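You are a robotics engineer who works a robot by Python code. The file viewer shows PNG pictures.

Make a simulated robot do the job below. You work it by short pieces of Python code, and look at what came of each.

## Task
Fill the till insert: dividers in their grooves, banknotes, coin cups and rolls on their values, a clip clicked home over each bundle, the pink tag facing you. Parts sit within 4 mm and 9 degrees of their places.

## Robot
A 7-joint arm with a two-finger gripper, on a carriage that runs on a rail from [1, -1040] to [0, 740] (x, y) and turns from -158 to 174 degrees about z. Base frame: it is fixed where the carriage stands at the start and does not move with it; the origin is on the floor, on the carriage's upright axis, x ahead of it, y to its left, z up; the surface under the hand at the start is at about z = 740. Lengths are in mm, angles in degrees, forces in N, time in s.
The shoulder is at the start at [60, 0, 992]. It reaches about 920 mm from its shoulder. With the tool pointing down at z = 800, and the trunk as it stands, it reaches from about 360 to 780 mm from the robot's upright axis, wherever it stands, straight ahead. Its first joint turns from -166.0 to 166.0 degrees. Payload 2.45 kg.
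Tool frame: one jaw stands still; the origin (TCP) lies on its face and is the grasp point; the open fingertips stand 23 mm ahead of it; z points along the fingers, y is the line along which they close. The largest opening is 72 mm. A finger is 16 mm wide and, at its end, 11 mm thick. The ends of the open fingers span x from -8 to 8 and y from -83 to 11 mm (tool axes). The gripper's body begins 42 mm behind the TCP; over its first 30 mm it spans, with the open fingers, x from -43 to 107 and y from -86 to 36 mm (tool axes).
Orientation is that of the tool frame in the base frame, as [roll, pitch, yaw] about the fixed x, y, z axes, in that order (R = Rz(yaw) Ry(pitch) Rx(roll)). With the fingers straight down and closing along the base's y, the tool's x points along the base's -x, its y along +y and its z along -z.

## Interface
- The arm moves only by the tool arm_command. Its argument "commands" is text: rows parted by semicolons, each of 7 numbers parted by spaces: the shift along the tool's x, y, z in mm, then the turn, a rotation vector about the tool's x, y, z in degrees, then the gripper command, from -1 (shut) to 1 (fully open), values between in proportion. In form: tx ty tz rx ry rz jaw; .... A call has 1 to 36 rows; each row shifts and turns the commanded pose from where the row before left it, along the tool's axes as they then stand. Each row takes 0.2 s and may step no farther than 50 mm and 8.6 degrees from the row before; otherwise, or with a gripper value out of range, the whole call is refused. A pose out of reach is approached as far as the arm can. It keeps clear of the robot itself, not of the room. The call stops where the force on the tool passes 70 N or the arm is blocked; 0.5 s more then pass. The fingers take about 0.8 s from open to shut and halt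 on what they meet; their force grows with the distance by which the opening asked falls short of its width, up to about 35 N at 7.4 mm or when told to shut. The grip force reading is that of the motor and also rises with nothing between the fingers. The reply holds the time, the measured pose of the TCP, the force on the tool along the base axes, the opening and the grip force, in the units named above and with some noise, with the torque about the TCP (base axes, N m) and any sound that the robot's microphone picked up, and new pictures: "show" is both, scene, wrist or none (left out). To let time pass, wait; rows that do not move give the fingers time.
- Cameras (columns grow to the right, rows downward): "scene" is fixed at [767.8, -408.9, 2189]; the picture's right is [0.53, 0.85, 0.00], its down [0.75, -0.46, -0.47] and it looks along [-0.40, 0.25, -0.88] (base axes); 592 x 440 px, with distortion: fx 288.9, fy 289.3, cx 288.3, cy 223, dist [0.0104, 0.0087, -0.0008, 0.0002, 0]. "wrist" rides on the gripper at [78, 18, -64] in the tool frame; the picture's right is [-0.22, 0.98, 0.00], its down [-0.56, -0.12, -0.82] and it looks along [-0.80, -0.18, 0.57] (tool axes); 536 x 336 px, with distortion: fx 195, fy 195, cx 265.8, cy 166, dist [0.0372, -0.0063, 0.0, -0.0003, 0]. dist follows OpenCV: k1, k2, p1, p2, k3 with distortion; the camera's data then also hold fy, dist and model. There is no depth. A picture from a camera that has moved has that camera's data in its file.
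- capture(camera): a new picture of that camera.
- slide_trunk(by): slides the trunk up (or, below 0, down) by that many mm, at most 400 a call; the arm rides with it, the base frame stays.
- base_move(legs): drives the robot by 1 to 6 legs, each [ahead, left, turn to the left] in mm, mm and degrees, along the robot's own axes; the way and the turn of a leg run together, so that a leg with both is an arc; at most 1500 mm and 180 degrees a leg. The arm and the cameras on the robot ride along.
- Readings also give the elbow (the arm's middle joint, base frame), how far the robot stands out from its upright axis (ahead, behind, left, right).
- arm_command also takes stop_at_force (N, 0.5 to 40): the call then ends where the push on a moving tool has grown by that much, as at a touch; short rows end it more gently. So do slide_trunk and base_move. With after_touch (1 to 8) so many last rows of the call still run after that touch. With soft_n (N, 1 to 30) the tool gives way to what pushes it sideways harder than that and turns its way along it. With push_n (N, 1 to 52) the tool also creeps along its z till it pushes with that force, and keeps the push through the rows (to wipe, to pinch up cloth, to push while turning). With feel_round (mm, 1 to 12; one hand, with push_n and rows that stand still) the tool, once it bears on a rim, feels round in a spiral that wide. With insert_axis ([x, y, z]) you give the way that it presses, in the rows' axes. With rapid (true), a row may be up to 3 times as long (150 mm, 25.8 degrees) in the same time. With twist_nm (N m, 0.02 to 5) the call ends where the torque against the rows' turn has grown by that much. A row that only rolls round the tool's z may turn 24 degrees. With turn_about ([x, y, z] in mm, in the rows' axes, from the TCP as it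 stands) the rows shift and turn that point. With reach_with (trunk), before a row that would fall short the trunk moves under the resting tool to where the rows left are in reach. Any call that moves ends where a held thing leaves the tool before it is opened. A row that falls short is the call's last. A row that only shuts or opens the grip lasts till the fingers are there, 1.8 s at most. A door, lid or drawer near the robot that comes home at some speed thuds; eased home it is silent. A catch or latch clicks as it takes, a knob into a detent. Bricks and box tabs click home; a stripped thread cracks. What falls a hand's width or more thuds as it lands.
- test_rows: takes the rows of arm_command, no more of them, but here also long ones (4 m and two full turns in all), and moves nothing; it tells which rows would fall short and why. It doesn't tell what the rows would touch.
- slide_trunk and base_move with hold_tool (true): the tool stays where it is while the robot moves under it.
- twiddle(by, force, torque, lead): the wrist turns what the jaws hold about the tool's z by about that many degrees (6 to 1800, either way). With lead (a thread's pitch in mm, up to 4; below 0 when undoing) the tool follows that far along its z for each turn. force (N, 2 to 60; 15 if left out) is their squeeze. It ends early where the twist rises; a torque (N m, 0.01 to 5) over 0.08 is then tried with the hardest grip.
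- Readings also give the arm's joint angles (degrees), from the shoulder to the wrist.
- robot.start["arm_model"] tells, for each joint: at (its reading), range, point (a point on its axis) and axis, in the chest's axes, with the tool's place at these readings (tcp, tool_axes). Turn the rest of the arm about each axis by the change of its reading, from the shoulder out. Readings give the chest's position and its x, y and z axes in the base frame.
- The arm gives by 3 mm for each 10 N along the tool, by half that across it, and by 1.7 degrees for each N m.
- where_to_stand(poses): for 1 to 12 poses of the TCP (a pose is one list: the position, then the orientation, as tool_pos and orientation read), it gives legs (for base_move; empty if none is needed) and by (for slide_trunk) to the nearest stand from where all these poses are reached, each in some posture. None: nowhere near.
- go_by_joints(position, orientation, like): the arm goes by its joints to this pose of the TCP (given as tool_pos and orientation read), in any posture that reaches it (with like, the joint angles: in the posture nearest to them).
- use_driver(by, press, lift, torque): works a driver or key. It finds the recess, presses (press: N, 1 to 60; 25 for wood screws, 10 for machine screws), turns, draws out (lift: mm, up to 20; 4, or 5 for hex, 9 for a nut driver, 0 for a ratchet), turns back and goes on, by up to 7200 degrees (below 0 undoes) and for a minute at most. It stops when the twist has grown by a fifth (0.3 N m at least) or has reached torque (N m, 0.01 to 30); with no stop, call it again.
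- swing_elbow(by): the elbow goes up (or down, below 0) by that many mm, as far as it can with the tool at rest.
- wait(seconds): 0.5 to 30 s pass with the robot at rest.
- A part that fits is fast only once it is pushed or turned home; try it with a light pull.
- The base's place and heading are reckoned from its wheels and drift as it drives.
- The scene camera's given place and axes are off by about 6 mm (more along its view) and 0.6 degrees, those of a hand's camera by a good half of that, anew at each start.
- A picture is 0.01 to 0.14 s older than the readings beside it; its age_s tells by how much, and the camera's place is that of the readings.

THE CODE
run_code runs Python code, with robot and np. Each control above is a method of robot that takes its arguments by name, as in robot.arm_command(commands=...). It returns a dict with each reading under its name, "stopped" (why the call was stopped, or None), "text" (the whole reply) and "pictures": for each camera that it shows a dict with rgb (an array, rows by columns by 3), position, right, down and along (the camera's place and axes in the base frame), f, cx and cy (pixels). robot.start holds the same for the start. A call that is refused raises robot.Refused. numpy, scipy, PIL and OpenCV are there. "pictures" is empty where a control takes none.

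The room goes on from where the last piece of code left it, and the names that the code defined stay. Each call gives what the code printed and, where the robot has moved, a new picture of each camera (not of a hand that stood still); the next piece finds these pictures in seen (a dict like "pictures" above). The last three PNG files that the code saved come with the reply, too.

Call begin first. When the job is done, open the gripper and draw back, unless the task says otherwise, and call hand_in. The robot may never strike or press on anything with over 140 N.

Request:
begin()

```text
The code runs in /workdir/runs/start0.
time_s: 0.0
tool_pos: [373.7, -292.9, 1090.6]
orientation: [-180.0, 0.0, 180.0]
contact_force: [-0.1, -0.4, -0.2]
ft_torque: [-0.01, 0.0, 0.04]
gripper_width: 71.9
gripper_force: 0.1
joint angles: [41.1, 11.9, -2.3, 104.3, -20.6, 75.2, -64.7]
elbow: [151.0, -80.7, 1381.0]
trunk travel left (down, up): [-475.0, 115.0]
robot x, y, heading: [-0.2, -1.4, 0.0]
stands out: [436.0, 228.0, 950.0, 1250.0]
chest position: [0.8, 0.5, 992.4]
chest axes: [[1.0, 0.0, 0.0], [0.0, 1.0, 0.0], [0.0, 0.0, 1.0]]
at 0 s; pictures: scene, wrist
```

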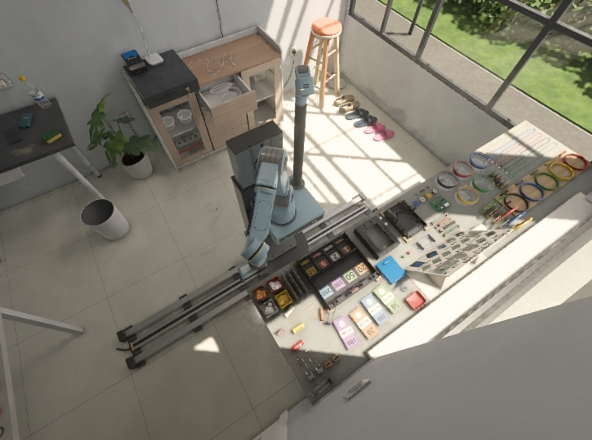

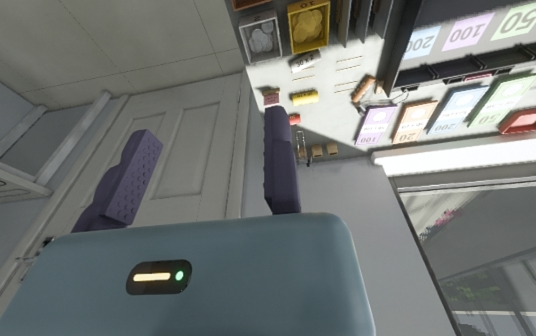

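```python
from PIL import Image
import cv2, json
s=robot.start
print({k:(v if k not in('pictures',) else None) for k,v in s.items()})
for k,p in s['pictures'].items():
    print(k,{a:b for a,b in p.items() if a!='rgb'})
im=Image.fromarray(s['pictures']['scene']['rgb']).crop((230,180,470,410)).resize((1200,1150),Image.BICUBIC); im.save('a.png')
im=Image.fromarray(s['pictures']['wrist']['rgb']).crop((220,0,536,180)).resize((1264,720),Image.BICUBIC); im.save('b.png')
```

```text
{'stopped': None, 'text': 'time_s: 0.0\ntool_pos: [373.7, -292.9, 1090.6]\norientation: [-180.0, 0.0, 180.0]\ncontact_force: [-0.1, -0.4, -0.2]\nft_torque: [-0.01, 0.0, 0.04]\ngripper_width: 71.9\ngripper_force: 0.1\njoint angles: [41.1, 11.9, -2.3, 104.3, -20.6, 75.2, -64.7]\nelbow: [151.0, -80.7, 1381.0]\ntrunk travel left (down, up): [-475.0, 115.0]\nrobot x, y, heading: [-0.2, -1.4, 0.0]\nstands out: [436.0, 228.0, 950.0, 1250.0]\nchest position: [0.8, 0.5, 992.4]\nchest axes: [[1.0, 0.0, 0.0], [0.0, 1.0, 0.0], [0.0, 0.0, 1.0]]', 'time_s': 0.0, 'tool_pos': [373.7, -292.9, 1090.6], 'orientation': [-180.0, 0.0, 180.0], 'contact_force': [-0.1, -0.4, -0.2], 'ft_torque': [-0.01, 0.0, 0.04], 'gripper_width': 71.9, 'gripper_force': 0.1, 'joint angles': [41.1, 11.9, -2.3, 104.3, -20.6, 75.2, -64.7], 'elbow': [151.0, -80.7, 1381.0], 'trunk travel left (down, up)': [-475.0, 115.0], 'robot x, y, heading': [-0.2, -1.4, 0.0], 'stands out': [436.0, 228.0, 950.0, 1250.0], 'chest position': [0.8, 0.5, 992.4], 'chest axes': [[1.0, 0.0, 0.0], [0.0, 1.0, 0.0], [0.0, 0.0, 1.0]], 'pictures': None, 'arm_model': {'at': [41.14, 11.94, -2.27, 104.25, -20.55, 75.23, -64.67], 'range': [[-164.0, 164.0], [-84.0, 118.0], [-147.0, 147.0], [2.0, 147.0], [-164.0, 164.0], [-164.0, 164.0], [-172.0, 172.0]], 'point': [[60.0, 0.0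, -168.4], [60.0, 0.0, 0.0], [79.0, -16.6, 119.1], [150.4, -81.0, 389.2], [230.3, -156.6, 377.8], [373.6, -293.0, 280.5], [373.6, -293.0, 210.5]], 'axis': [[0.0, 0.0, -1.0], [0.6579, 0.7531, 0.0], [0.1558, -0.1361, 0.9784], [0.6866, 0.727, -0.0082], [0.6499, -0.6188, -0.4412], [0.7827, 0.3704, -0.5002], [0.0001, -0.0001, -1.0]], 'slides': [False, False, False, False, False, False, False], 'tcp': [373.6, -293.0, 98.9], 'tool_axes': [[-1.0, 0.0, -0.0001], [0.0, 1.0, -0.0001], [0.0001, -0.0001, -1.0]]}}
scene {'position': array([ 767.8, -408.9, 2189. ]), 'right': array([0.5276, 0.8495, 0.    ]), 'down': array([ 0.748 , -0.4646, -0.474 ]), 'along': array([-0.4027,  0.2501, -0.8805]), 'f': 288.9, 'cx': 288.3, 'cy': 223.0, 'fy': 289.3, 'dist': array([ 0.0104,  0.0087, -0.0008,  0.0002,  0.    ]), 'model': 'radial', 'age_s': 0.102}
wrist {'position': array([ 295.4, -276.3, 1152.4]), 'right': array([ 2.182e-01,  9.759e-01, -1.000e-04]), 'down': array([ 0.5597, -0.125 ,  0.8192]), 'along': array([ 0.7995, -0.1788, -0.5735]), 'f': 195.0, 'cx': 265.8, 'cy': 166.0, 'fy': 195.0, 'dist': array([ 0.0372, -0.0063,  0.    , -0.0003,  0.    ]), 'model': 'radial', 'age_s': 0.045}
at 0 s; pictures: a.png, b.png
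```

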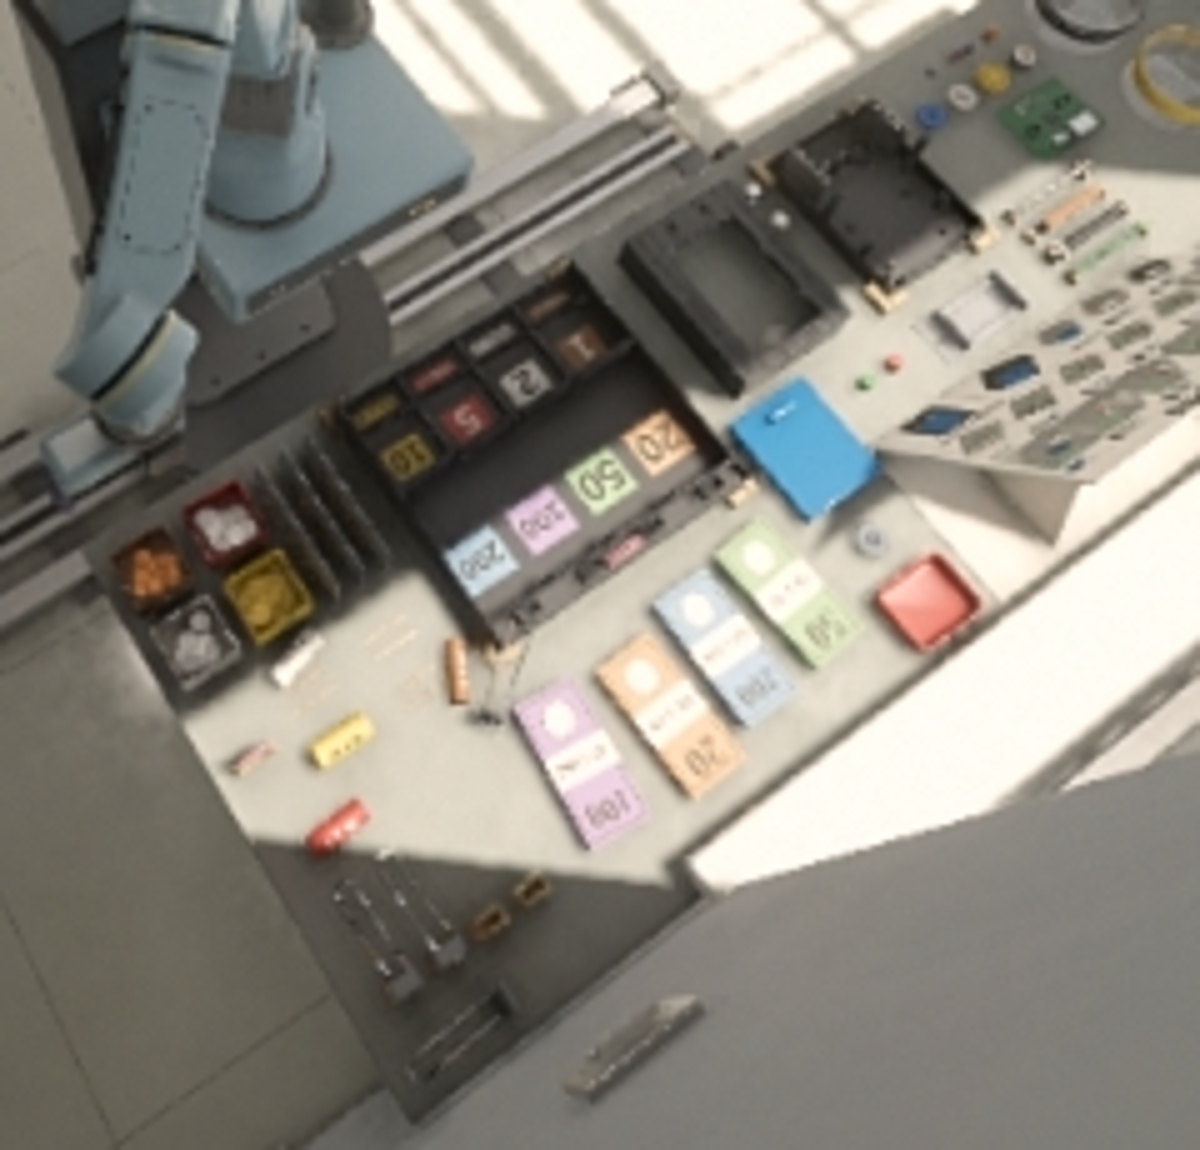

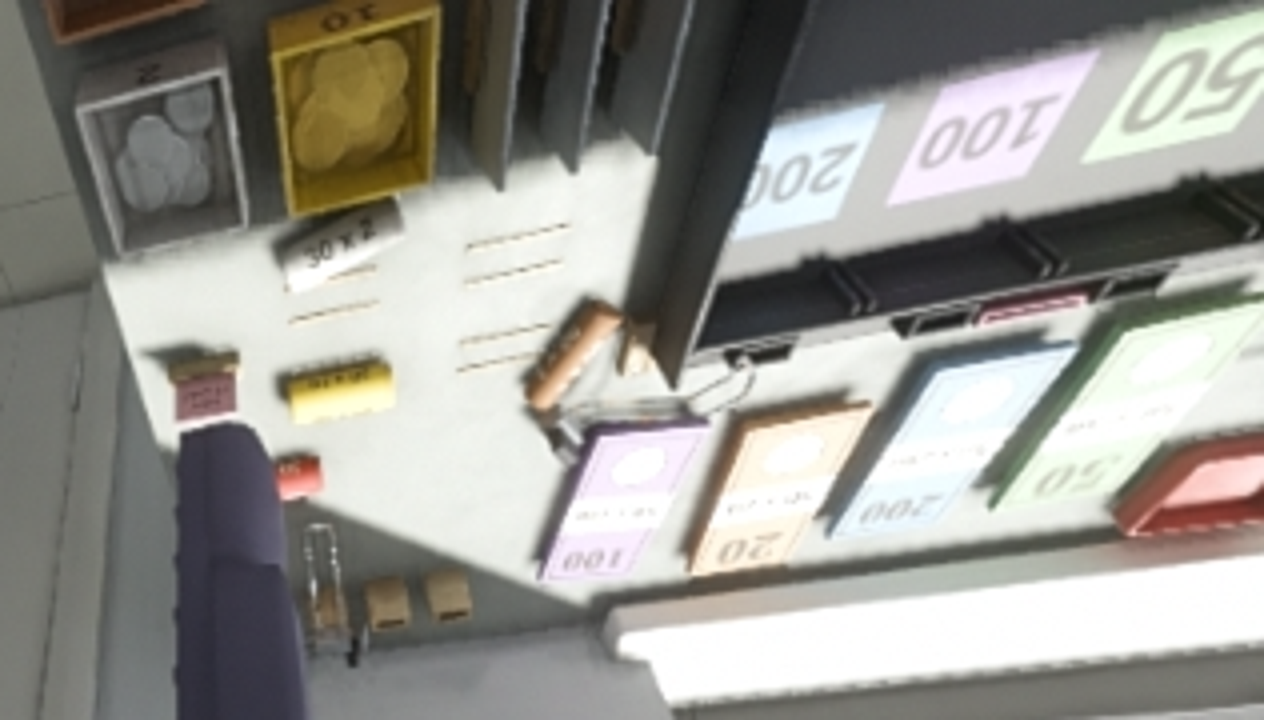

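```python
from scipy.spatial.transform import Rotation as Rot
from PIL import ImageDraw
def camR(p): return np.array([p['right'],p['down'],p['along']],float)
def Kof(p): return np.array([[p['f'],0,p['cx']],[0,p.get('fy',p['f']),p['cy']],[0,0,1.]])
def proj(p,P):
    P=np.asarray(P,float); sh=P.shape[:-1]
    c=(P.reshape(-1,3)-p['position'])@camR(p).T
    z=np.where(c[:,2]>1,c[:,2],np.nan)
    x=c[:,0]/z;y=c[:,1]/z
    k1,k2,p1,p2,k3=p['dist']; r2=x*x+y*y
    d=1+k1*r2+k2*r2**2+k3*r2**3
    xd=x*d+2*p1*x*y+p2*(r2+2*x*x); yd=y*d+p1*(r2+2*y*y)+2*p2*x*y
    bad=r2>4.2
    u=p['f']*xd+p['cx']; v=p.get('fy',p['f'])*yd+p['cy']
    u[bad]=np.nan
    return np.stack([u,v],-1).reshape(sh+(2,))
def ray(p,uv):
    n=cv2.undistortPointsIter(np.array([[uv]],float),Kof(p),np.array(p['dist'],float),None,None,(3,50,1e-9))[0,0]
    d=camR(p).T@np.array([n[0],n[1],1]); return d/np.linalg.norm(d)
def onz(p,uv,z):
    d=ray(p,uv); return p['position']+d*(z-p['position'][2])/d[2]
def tri(obs):
    A=np.zeros((3,3));b=np.zeros(3)
    for p,uv in obs:
        d=ray(p,uv);M=np.eye(3)-np.outer(d,d);A+=M;b+=M@p['position']
    X=np.linalg.solve(A,b)
    return X,[np.round(proj(p,X)-uv,1).tolist() for p,uv in obs]
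def gam(a,g):
    return (255*(a/255.)**g).astype(np.uint8) if g!=1 else a
def top(p,x0,x1,y0,y1,z,sc=2,name=None,grid=50,g=1):
    # picture: up = +x, right = -y
    xs=x1-(np.arange(int((x1-x0)*sc))+.5)/sc; ys=y1-(np.arange(int((y1-y0)*sc))+.5)/sc
    X,Y=np.meshgrid(xs,ys,indexing='ij')
    uv=np.nan_to_num(proj(p,np.stack([X,Y,np.full_like(X,z)],-1)),nan=-99).astype(np.float32)
    a=gam(cv2.remap(p['rgb'],uv[...,0],uv[...,1],cv2.INTER_CUBIC),g)
    im=Image.fromarray(a)
    if grid:
        d=ImageDraw.Draw(im,'RGBA')
        for x in np.arange(np.ceil(x0/grid)*grid,x1+.1,grid):
            r=(x1-x)*sc; d.line([(0,r),(im.size[0],r)],fill=(0,255,255,70)); d.text((2,r-11),str(int(x)),fill=(255,255,0,255))
        for y in np.arange(np.ceil(y0/grid)*grid,y1+.1,grid):
            c=(y1-y)*sc; d.line([(c,0),(c,im.size[1])],fill=(0,255,255,70)); d.text((c+2,2),str(int(y)),fill=(255,255,0,255))
    if name: im.save(name)
    return im
def zoom(p,box=None,sc=3,name='z.png',g=1,pts=None,lines=None,grid=20):
    H,W=p['rgb'].shape[:2]
    if box is None: box=(0,0,W,H)
    im=Image.fromarray(gam(p['rgb'],g)).crop(box).resize((int((box[2]-box[0])*sc),int((box[3]-box[1])*sc)),Image.BICUBIC)
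    d=ImageDraw.Draw(im,'RGBA')
    f=lambda uv:((uv[0]-box[0]+.5)*sc,(uv[1]-box[1]+.5)*sc)
    if grid:
        for u in range(int(np.ceil(box[0]/grid)*grid),box[2],grid):
            c=f((u,0))[0]; d.line([(c,0),(c,8)],fill=(255,255,0,255)); d.text((c+2,8),str(u),fill=(255,255,0,255))
        for v in range(int(np.ceil(box[1]/grid)*grid),box[3],grid):
            r=f((0,v))[1]; d.line([(0,r),(8,r)],fill=(255,255,0,255)); d.text((10,r-5),str(v),fill=(255,255,0,255))
    if pts is not None:
        for P in pts:
            uv=proj(p,P)
            if np.isfinite(uv).all():
                c,r=f(uv); d.ellipse([c-3,r-3,c+3,r+3],outline=(0,255,0,255))
    if lines is not None:
        for L in lines:
            L=np.array(L,float)
            for a,b in zip(L[:-1],L[1:]):
                q=proj(p,a+(b-a)*np.linspace(0,1,12)[:,None]); q=[f(x) for x in q if np.isfinite(x).all()]
                if len(q)>1: d.line(q,fill=(0,255,0,200))
    if name: im.save(name)
    return im
S0=s['pictures']['scene'];W0=s['pictures']['wrist']
top(S0,250,1000,-500,400,740,1.5,'a.png')
```

```text
at 0 s; pictures: a.png
```

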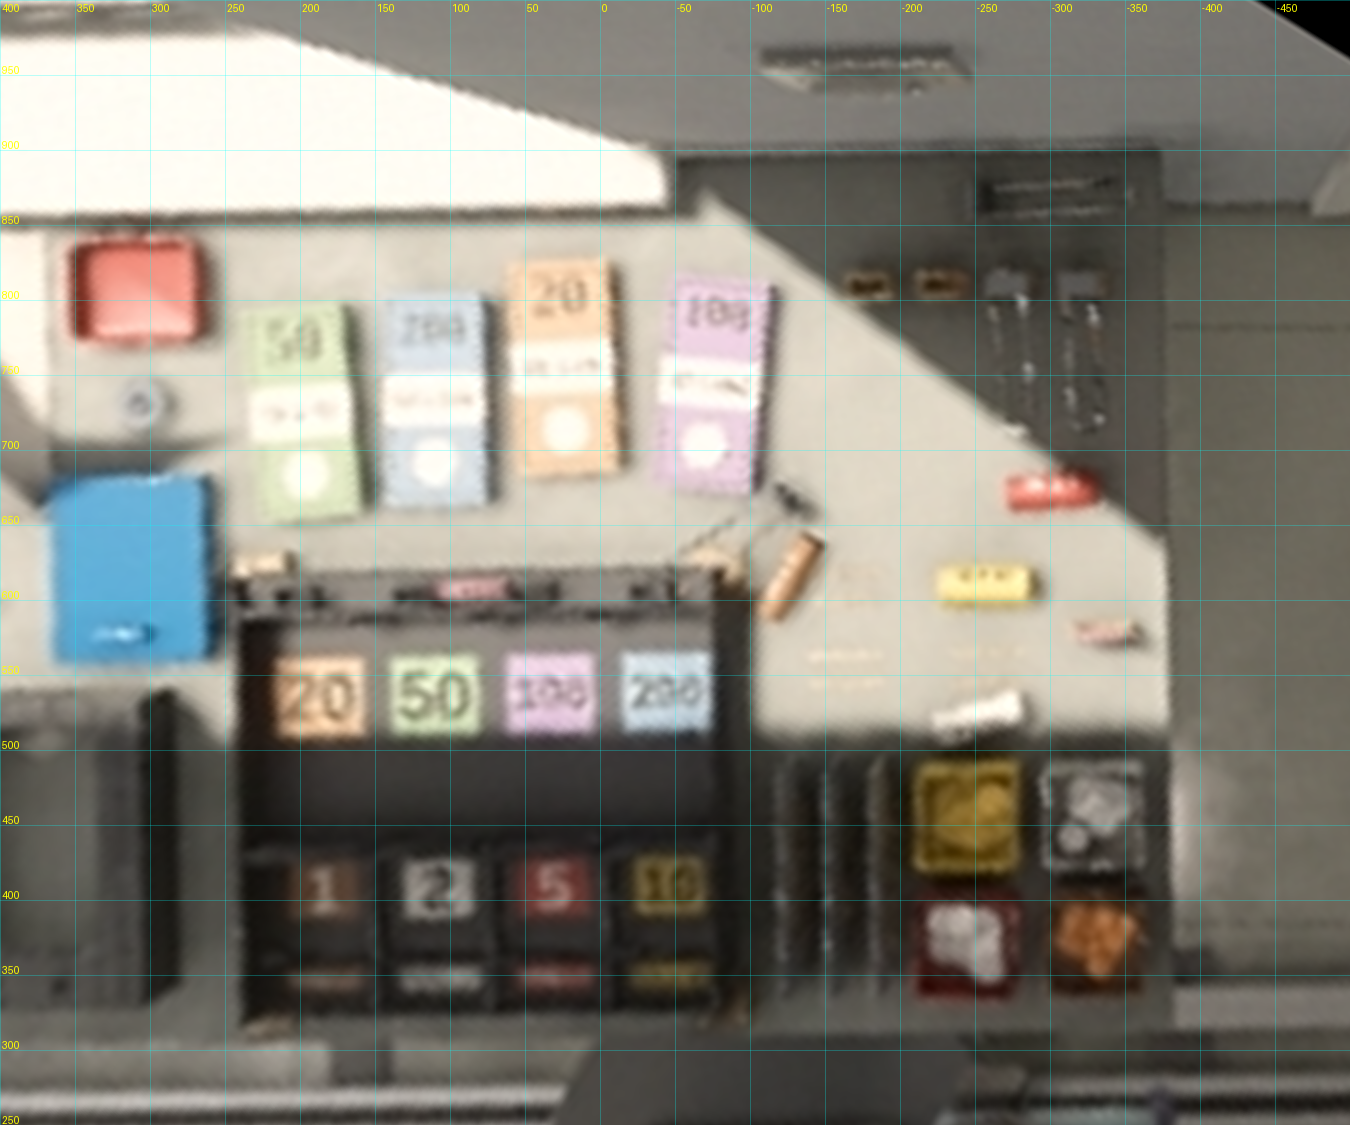

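```python
last=dict(s); JAW=[1.0]
def Rof(o): return Rot.from_euler('xyz',o,degrees=True).as_matrix()
def eul(R): return Rot.from_matrix(R).as_euler('xyz',degrees=True).tolist()
RD=Rof([180,0,180])
def Rz(a): return Rot.from_euler('z',a,degrees=True).as_matrix()
def Ry(a): return Rot.from_euler('y',a,degrees=True).as_matrix()
def Rx(a): return Rot.from_euler('x',a,degrees=True).as_matrix()
def ori(yaw=0,tilt=0,roll=0):
    # yaw 0: camera on robot side looking +x. tilt>0: camera looks more steeply down
    return Rz(yaw)@RD@Ry(tilt)@Rx(roll)
def upd(r):
    global last
    last=r; return r
def pose(): return np.array(last['tool_pos'],float),Rof(last['orientation'])
def rep(r=None,tag=''):
    r=r or last
    print(tag,'t',r['time_s'],'pos',r['tool_pos'],'ori',r['orientation'],'F',r['contact_force'],'T',r['ft_torque'],'w',r['gripper_width'],'gf',r['gripper_force'],'stop',r['stopped'])
    known=('time_s','tool_pos','orientation','contact_force','ft_torque','gripper_','joint angles','elbow','trunk travel','robot x','stands out','chest ')
    for l in r['text'].split('\n'):
        if not l.startswith(known): print('   >>',l)
def mkrows(wps,step=40,astep=7,start=None):
    p,R=start or pose(); rows=[]
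    for w in wps:
        P=np.array(w[0],float) if w[0] is not None else p; Q=w[1] if w[1] is not None else R
        j=w[2] if len(w)>2 and w[2] is not None else JAW[0]
        st=w[3] if len(w)>3 else step
        rv=Rot.from_matrix(R.T@Q).as_rotvec()
        n=max(1,int(np.ceil(np.linalg.norm(P-p)/st)),int(np.ceil(np.degrees(np.linalg.norm(rv))/astep)))
        dp=(P-p)/n; dR=Rot.from_rotvec(rv/n).as_matrix()
        for i in range(n):
            rows.append(list(R.T@dp)+list(np.degrees(rv/n))+[j]); R=R@dR
        p=P;R=Q
    return rows
def fmt(rows): return '; '.join(' '.join('%.3f'%v for v in r) for r in rows)
def run(rows,**k):
    for i in range(0,len(rows),36):
        r=upd(robot.arm_command(commands=fmt(rows[i:i+36]),**k))
        JAW[0]=rows[min(i+35,len(rows)-1)][6]
        if r['stopped']: print('STOPPED',r['stopped']); break
    return r
def go(P=None,R=None,jaw=None,step=40,astep=7,**k):
    return run(mkrows([(P,R,jaw)],step,astep),**k)
def test(wps):
    r=robot.test_rows(commands=fmt(mkrows(wps,400,90))); return r['text']
def cap(c='wrist'):
    r=robot.capture(camera=c); p=r['pictures'][c]
    p=dict(p); p['tool']=(np.array(last['tool_pos']),Rof(last['orientation'])); return p
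print(test([([450,-200,950],ori(0,0))]))
print(test([([450,-200,950],ori(0,25))]))
print(test([([450,-200,950],ori(0,0)),([450,-200,950],ori(90,0)),([450,-200,950],ori(180,0)),([550,-200,950],ori(180,30))]))
print(test([([450,-200,950],ori(0,0)),([450,-200,950],ori(-90,0)),([450,-200,950],ori(-180,0)),([550,-200,950],ori(-180,30))]))
print(np.round(ori(0,30),2), np.round(ori(0,30)@np.array([-.8,-.18,.57]),2))
```

```text
every row is in reach
every row is in reach
every row is in reach
every row is in reach
[[-0.87  0.   -0.5 ]
 [ 0.    1.    0.  ]
 [ 0.5   0.   -0.87]] [ 0.41 -0.18 -0.89]
at 0 s; pictures: scene, wrist
```

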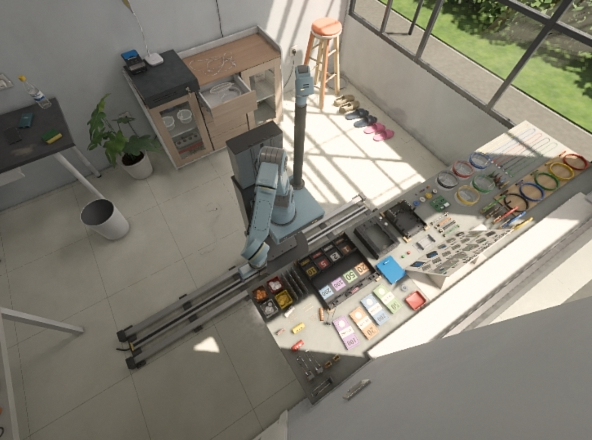

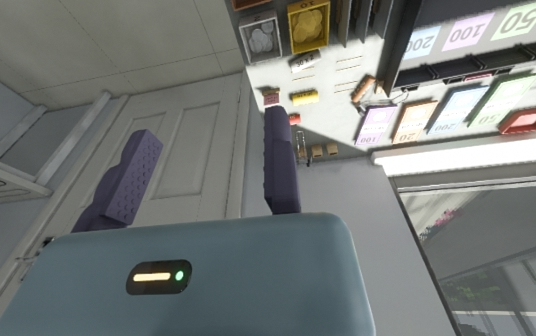

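```python
V={}
go([450,-220,900],ori(0,25)); rep(); V['a']=cap()
go([600,-220,880],ori(0,20)); rep(); V['b']=cap()
def zr(p,box=None,sc=3,name='z.png',g=1,**k):
    return zoom(p,box,sc,name,g,**k)
zoom(V['a'],(60,0,536,230),3,'a.png',g=.8);zoom(V['b'],(60,0,536,230),3,'b.png',g=.8)
print(last['joint angles'])
```

```text
t 1.7 pos [449.5, -220.2, 899.8] ori [179.9, -25.0, 180.0] F [0.4, -0.6, -0.3] T [0.01, -0.01, 0.0] w 71.9 gf 0.0 stop None
   >> joints allow a turn about the tool's z of: [340.0, -150.0]
 t 3.1 pos [600.7, -220.4, 879.3] ori [-179.9, -20.0, 180.0] F [0.5, 0.0, 0.3] T [-0.02, 0.02, -0.02] w 71.9 gf 0.0 stop None
   >> joints allow a turn about the tool's z of: [310.0, -140.0]
[19.6, 54.1, -1.0, 69.7, -32.7, 89.4, -44.0]
at 3 s; pictures: scene, wrist, a.png, b.png
```

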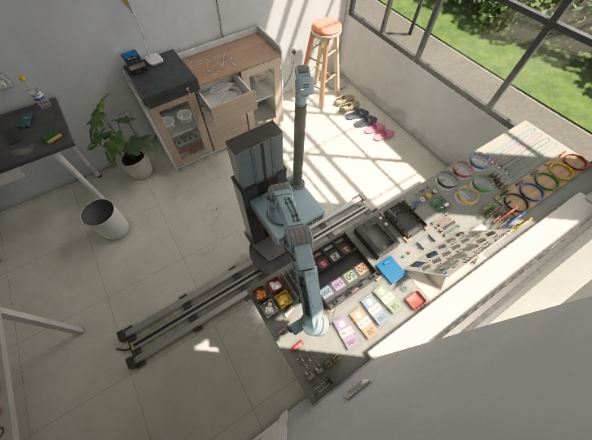

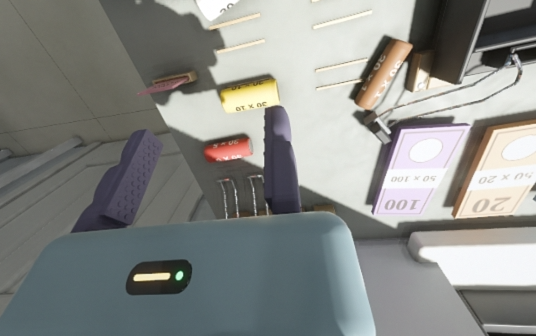

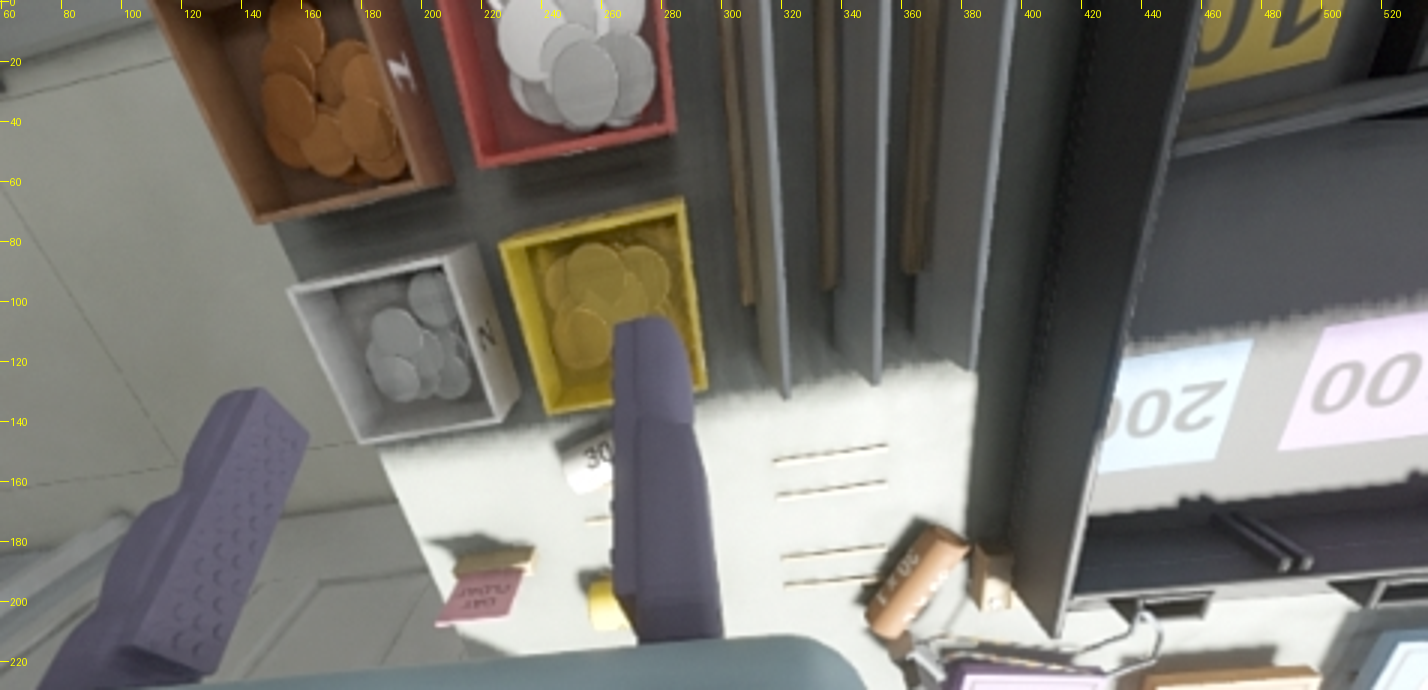

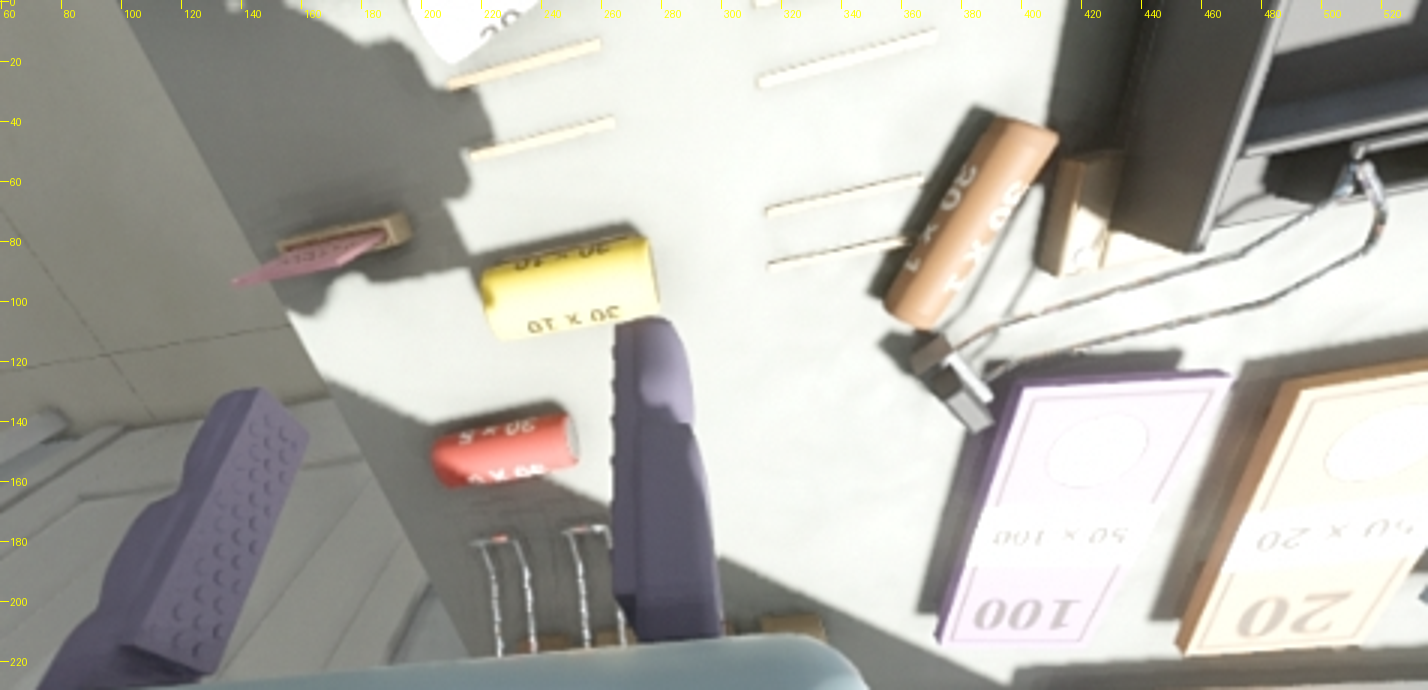

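```python
go([620,-40,870],ori(0,25)); rep(); V['c']=cap()
go([620,130,870],ori(0,25)); rep(); V['d']=cap()
go([480,100,880],ori(0,25)); rep(); V['e']=cap()
zoom(V['c'],(60,0,536,230),3,'a.png',g=.8);zoom(V['d'],(60,0,536,230),3,'b.png',g=.8);zoom(V['e'],(60,0,536,230),3,'c.png',g=.6)
```

```text
t 4.6 pos [618.0, -40.8, 871.5] ori [-179.9, -24.7, 179.9] F [0.4, -0.7, 0.0] T [0.06, -0.01, 0.01] w 71.9 gf 0.1 stop None
   >> joints allow a turn about the tool's z of: [290.0, -160.0]
 t 6.1 pos [620.2, 132.4, 869.8] ori [179.9, -25.0, -179.8] F [-0.5, -0.3, 0.4] T [-0.01, 0.02, 0.0] w 71.9 gf 0.0 stop None
   >> joints allow a turn about the tool's z of: [270.0, -170.0]
 t 7.4 pos [482.0, 99.1, 880.6] ori [-179.8, -25.2, 180.0] F [1.1, -0.5, -0.2] T [-0.05, -0.03, -0.02] w 71.9 gf 0.0 stop None
   >> joints allow a turn about the tool's z of: [300.0, -200.0]
at 7 s; pictures: scene, wrist, a.png, b.png, c.png
```

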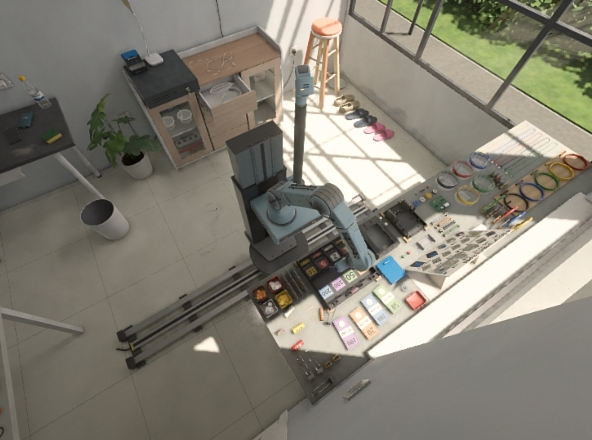

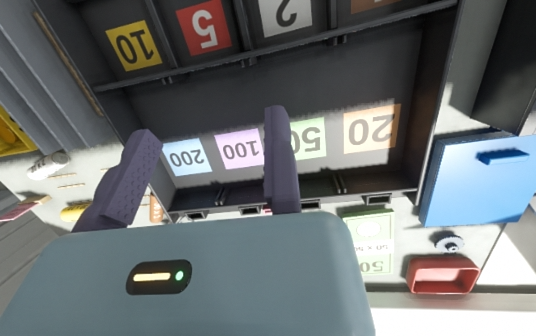

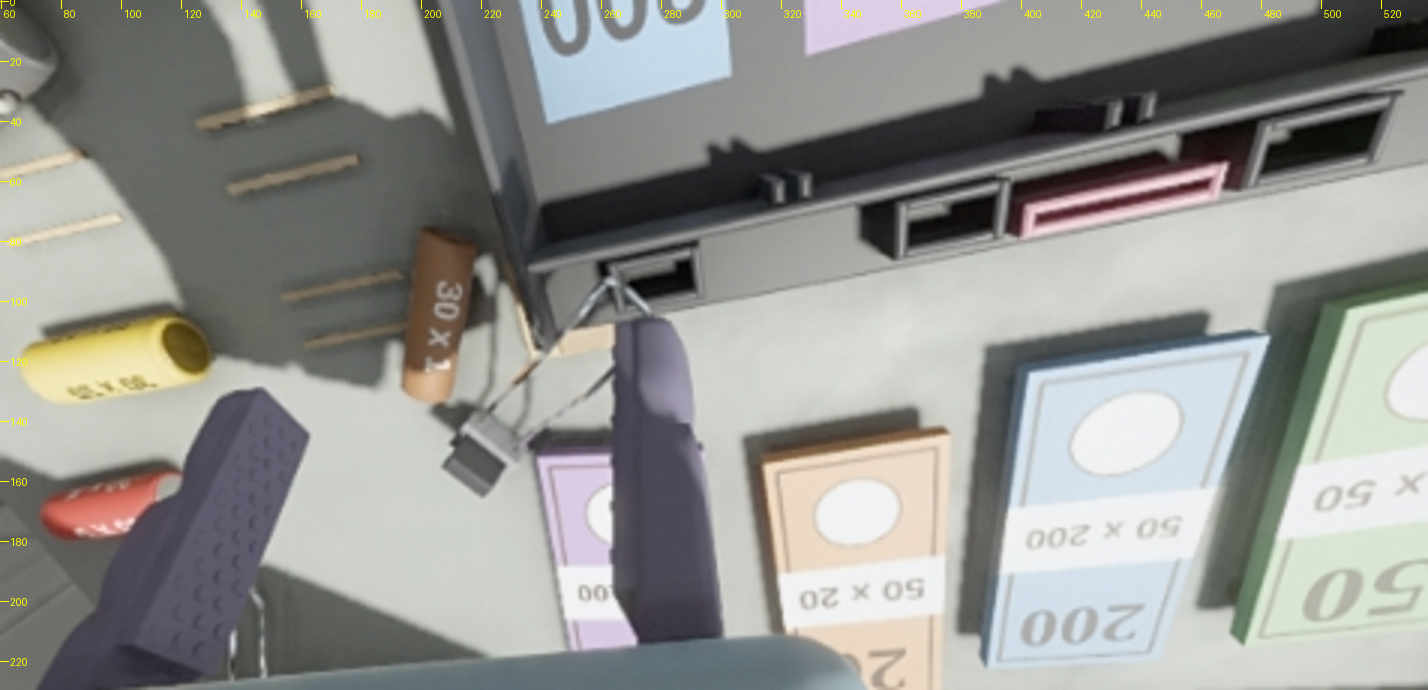

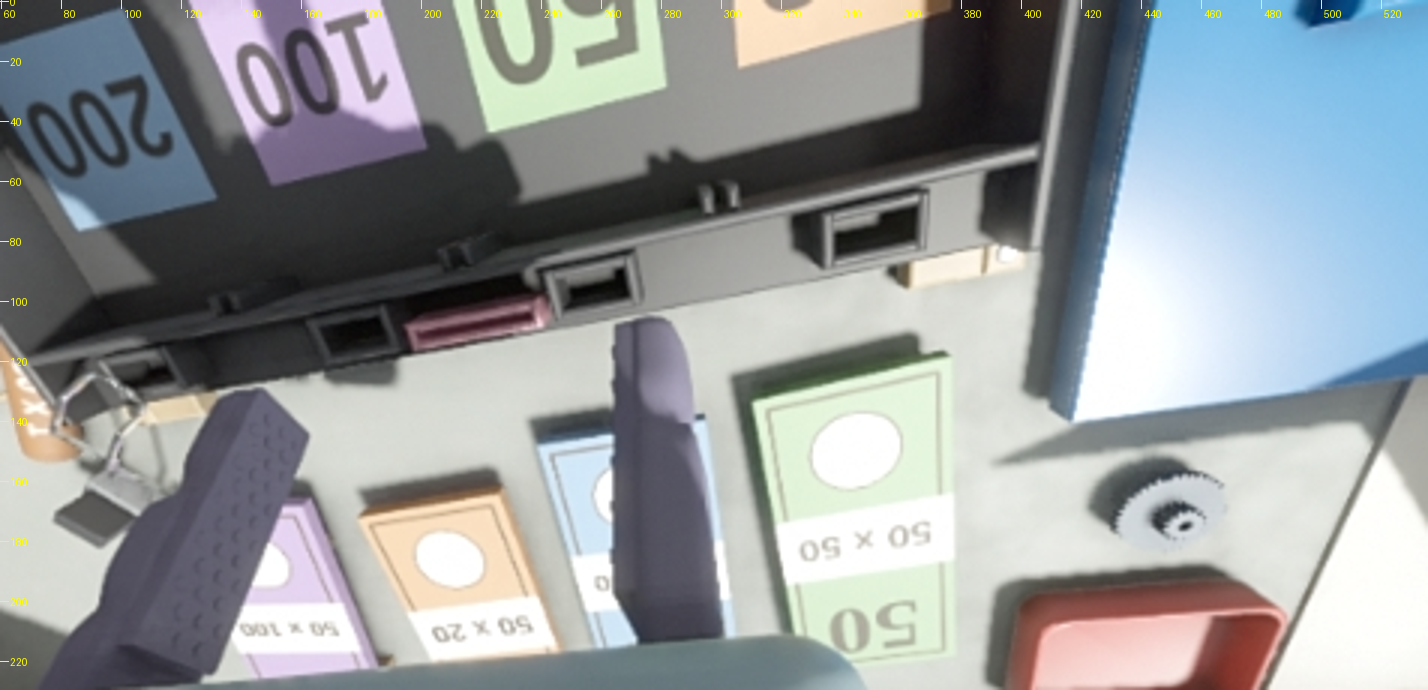

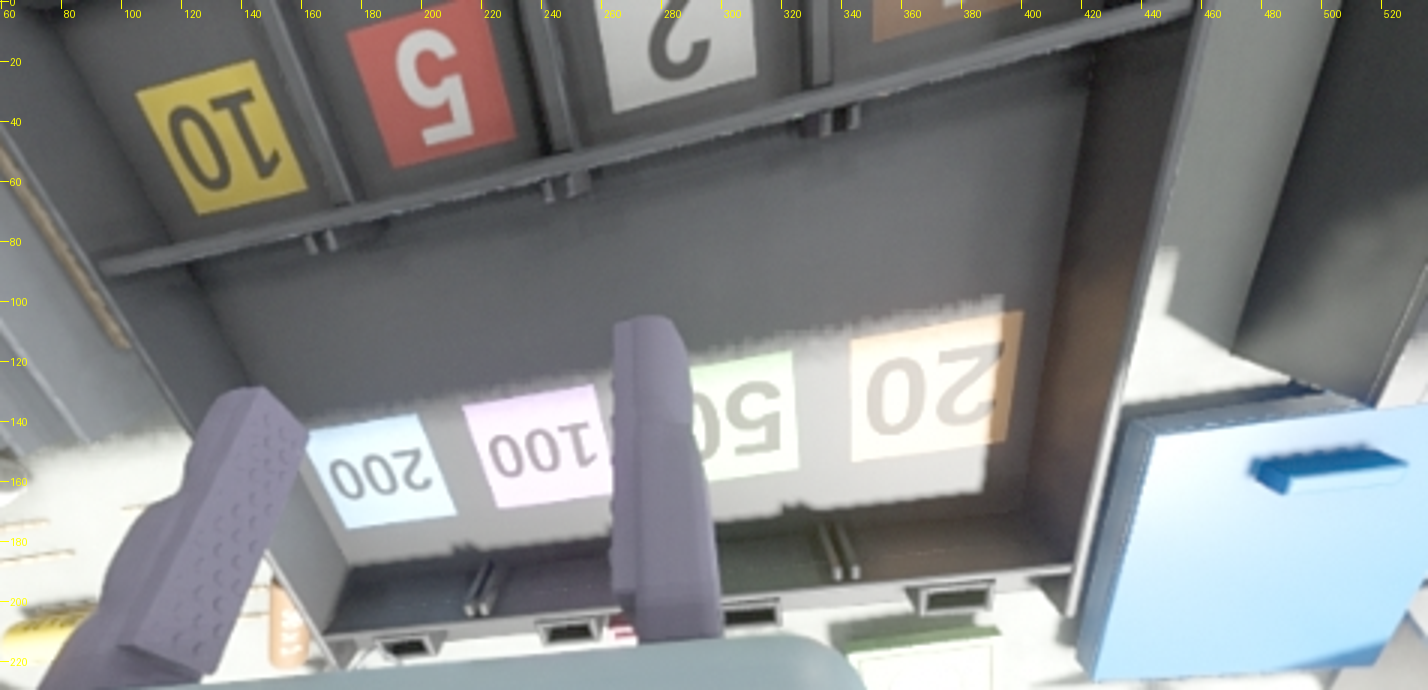

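```python
go([520,-100,950],ori(-90,0)); go([600,-200,950],ori(-180,20)); rep(); print(last['joint angles'])
go([760,-250,880],ori(-180,40)); rep(); print(last['joint angles'])
V['f']=cap()
zoom(V['f'],(60,0,536,230),3,'a.png',g=.7)
```

```text
t 13.9 pos [599.2, -199.7, 950.8] ori [179.8, -19.8, 0.2] F [-0.4, 1.0, 0.1] T [0.01, 0.0, -0.03] w 71.9 gf 0.1 stop None
   >> joints allow a turn about the tool's z of: [130.0, -360.0]
[-3.8, 38.5, -39.2, 99.6, 39.3, 48.0, 104.3]
 t 15.3 pos [758.9, -249.6, 881.2] ori [180.0, -39.7, 0.1] F [-0.2, -0.1, 0.0] T [-0.04, 0.03, 0.02] w 71.9 gf 0.1 stop None
   >> joints allow a turn about the tool's z of: [80.0, -360.0]
[10.6, 57.8, -24.4, 72.6, 65.3, 37.3, 93.2]
at 15 s; pictures: scene, wrist, a.png
```

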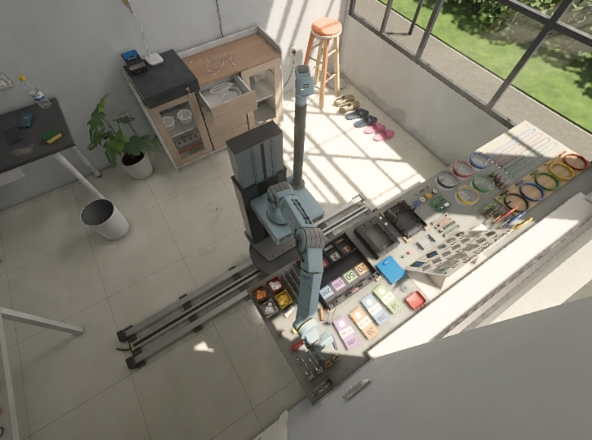

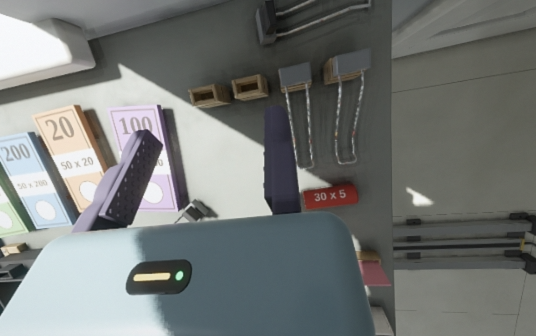

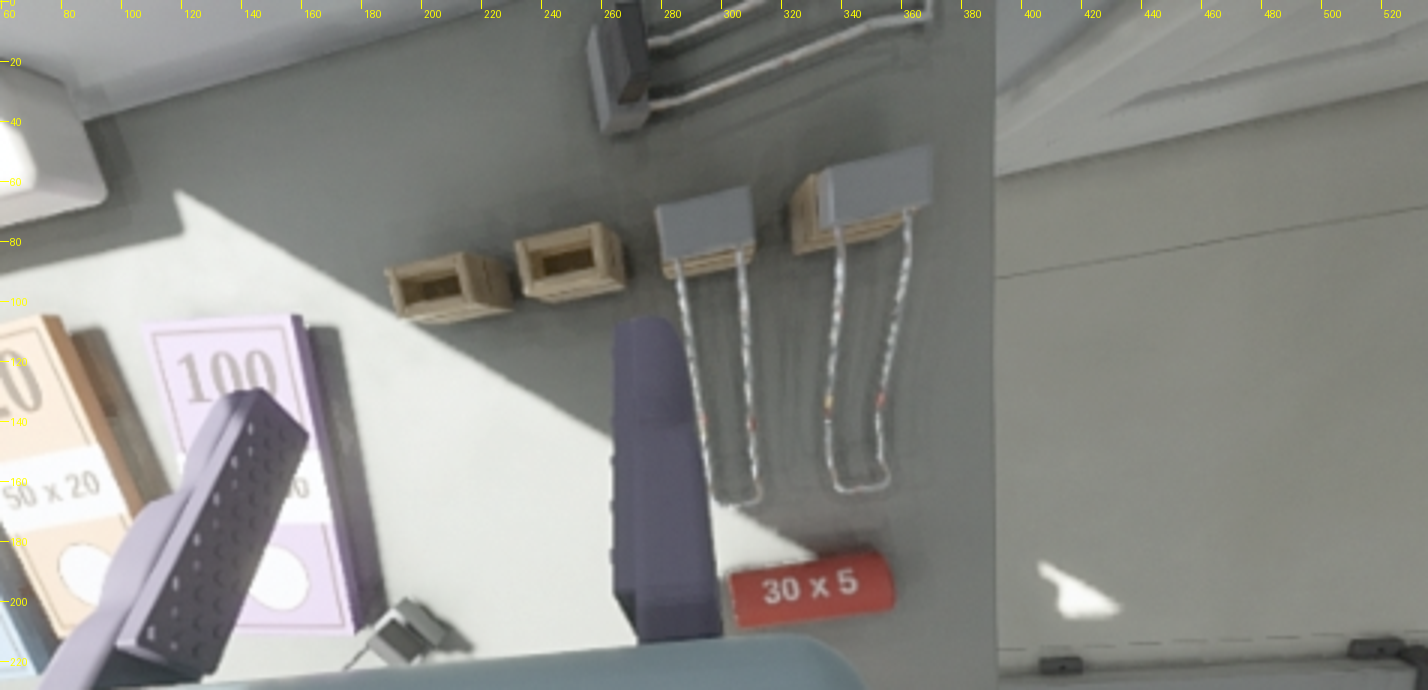

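```python
def settle(): 
    return run([[0,0,0,0,0,0,JAW[0]]]*2)
def look(name,P=None,R=None,jaw=None):
    go(P,R,jaw); settle(); V[name]=cap(); rep(tag=name); return V[name]
look('g',[820,-250,850],ori(-180,45))
look('h',[800,-310,830],ori(-180,45))
print(last['joint angles'], last['trunk travel left (down, up)'],last['chest position'])
zoom(V['g'],(160,0,536,220),4,'a.png',g=.7);zoom(V['h'],(60,0,436,220),4,'b.png',g=.7)
```

```text
g t 16.5 pos [822.6, -250.4, 849.3] ori [-180.0, -45.5, -0.1] F [0.2, 0.3, 0.4] T [0.02, 0.02, -0.03] w 71.9 gf 0.1 stop None
   >> mean force: [0.18, -0.23, -0.26]
   >> joints allow a turn about the tool's z of: [80.0, -350.0]
h t 18.0 pos [801.3, -309.1, 829.5] ori [179.8, -44.9, 0.1] F [0.0, -0.1, -0.1] T [-0.05, -0.01, -0.02] w 71.9 gf 0.0 stop None
   >> mean force: [0.23, -0.13, -0.15]
   >> joints allow a turn about the tool's z of: [80.0, -340.0]
[18.0, 70.6, -22.1, 53.7, 67.4, 38.6, 92.6] [-475.0, 115.0] [0.8, 0.5, 992.5]
at 18 s; pictures: scene, wrist, a.png, b.png
```

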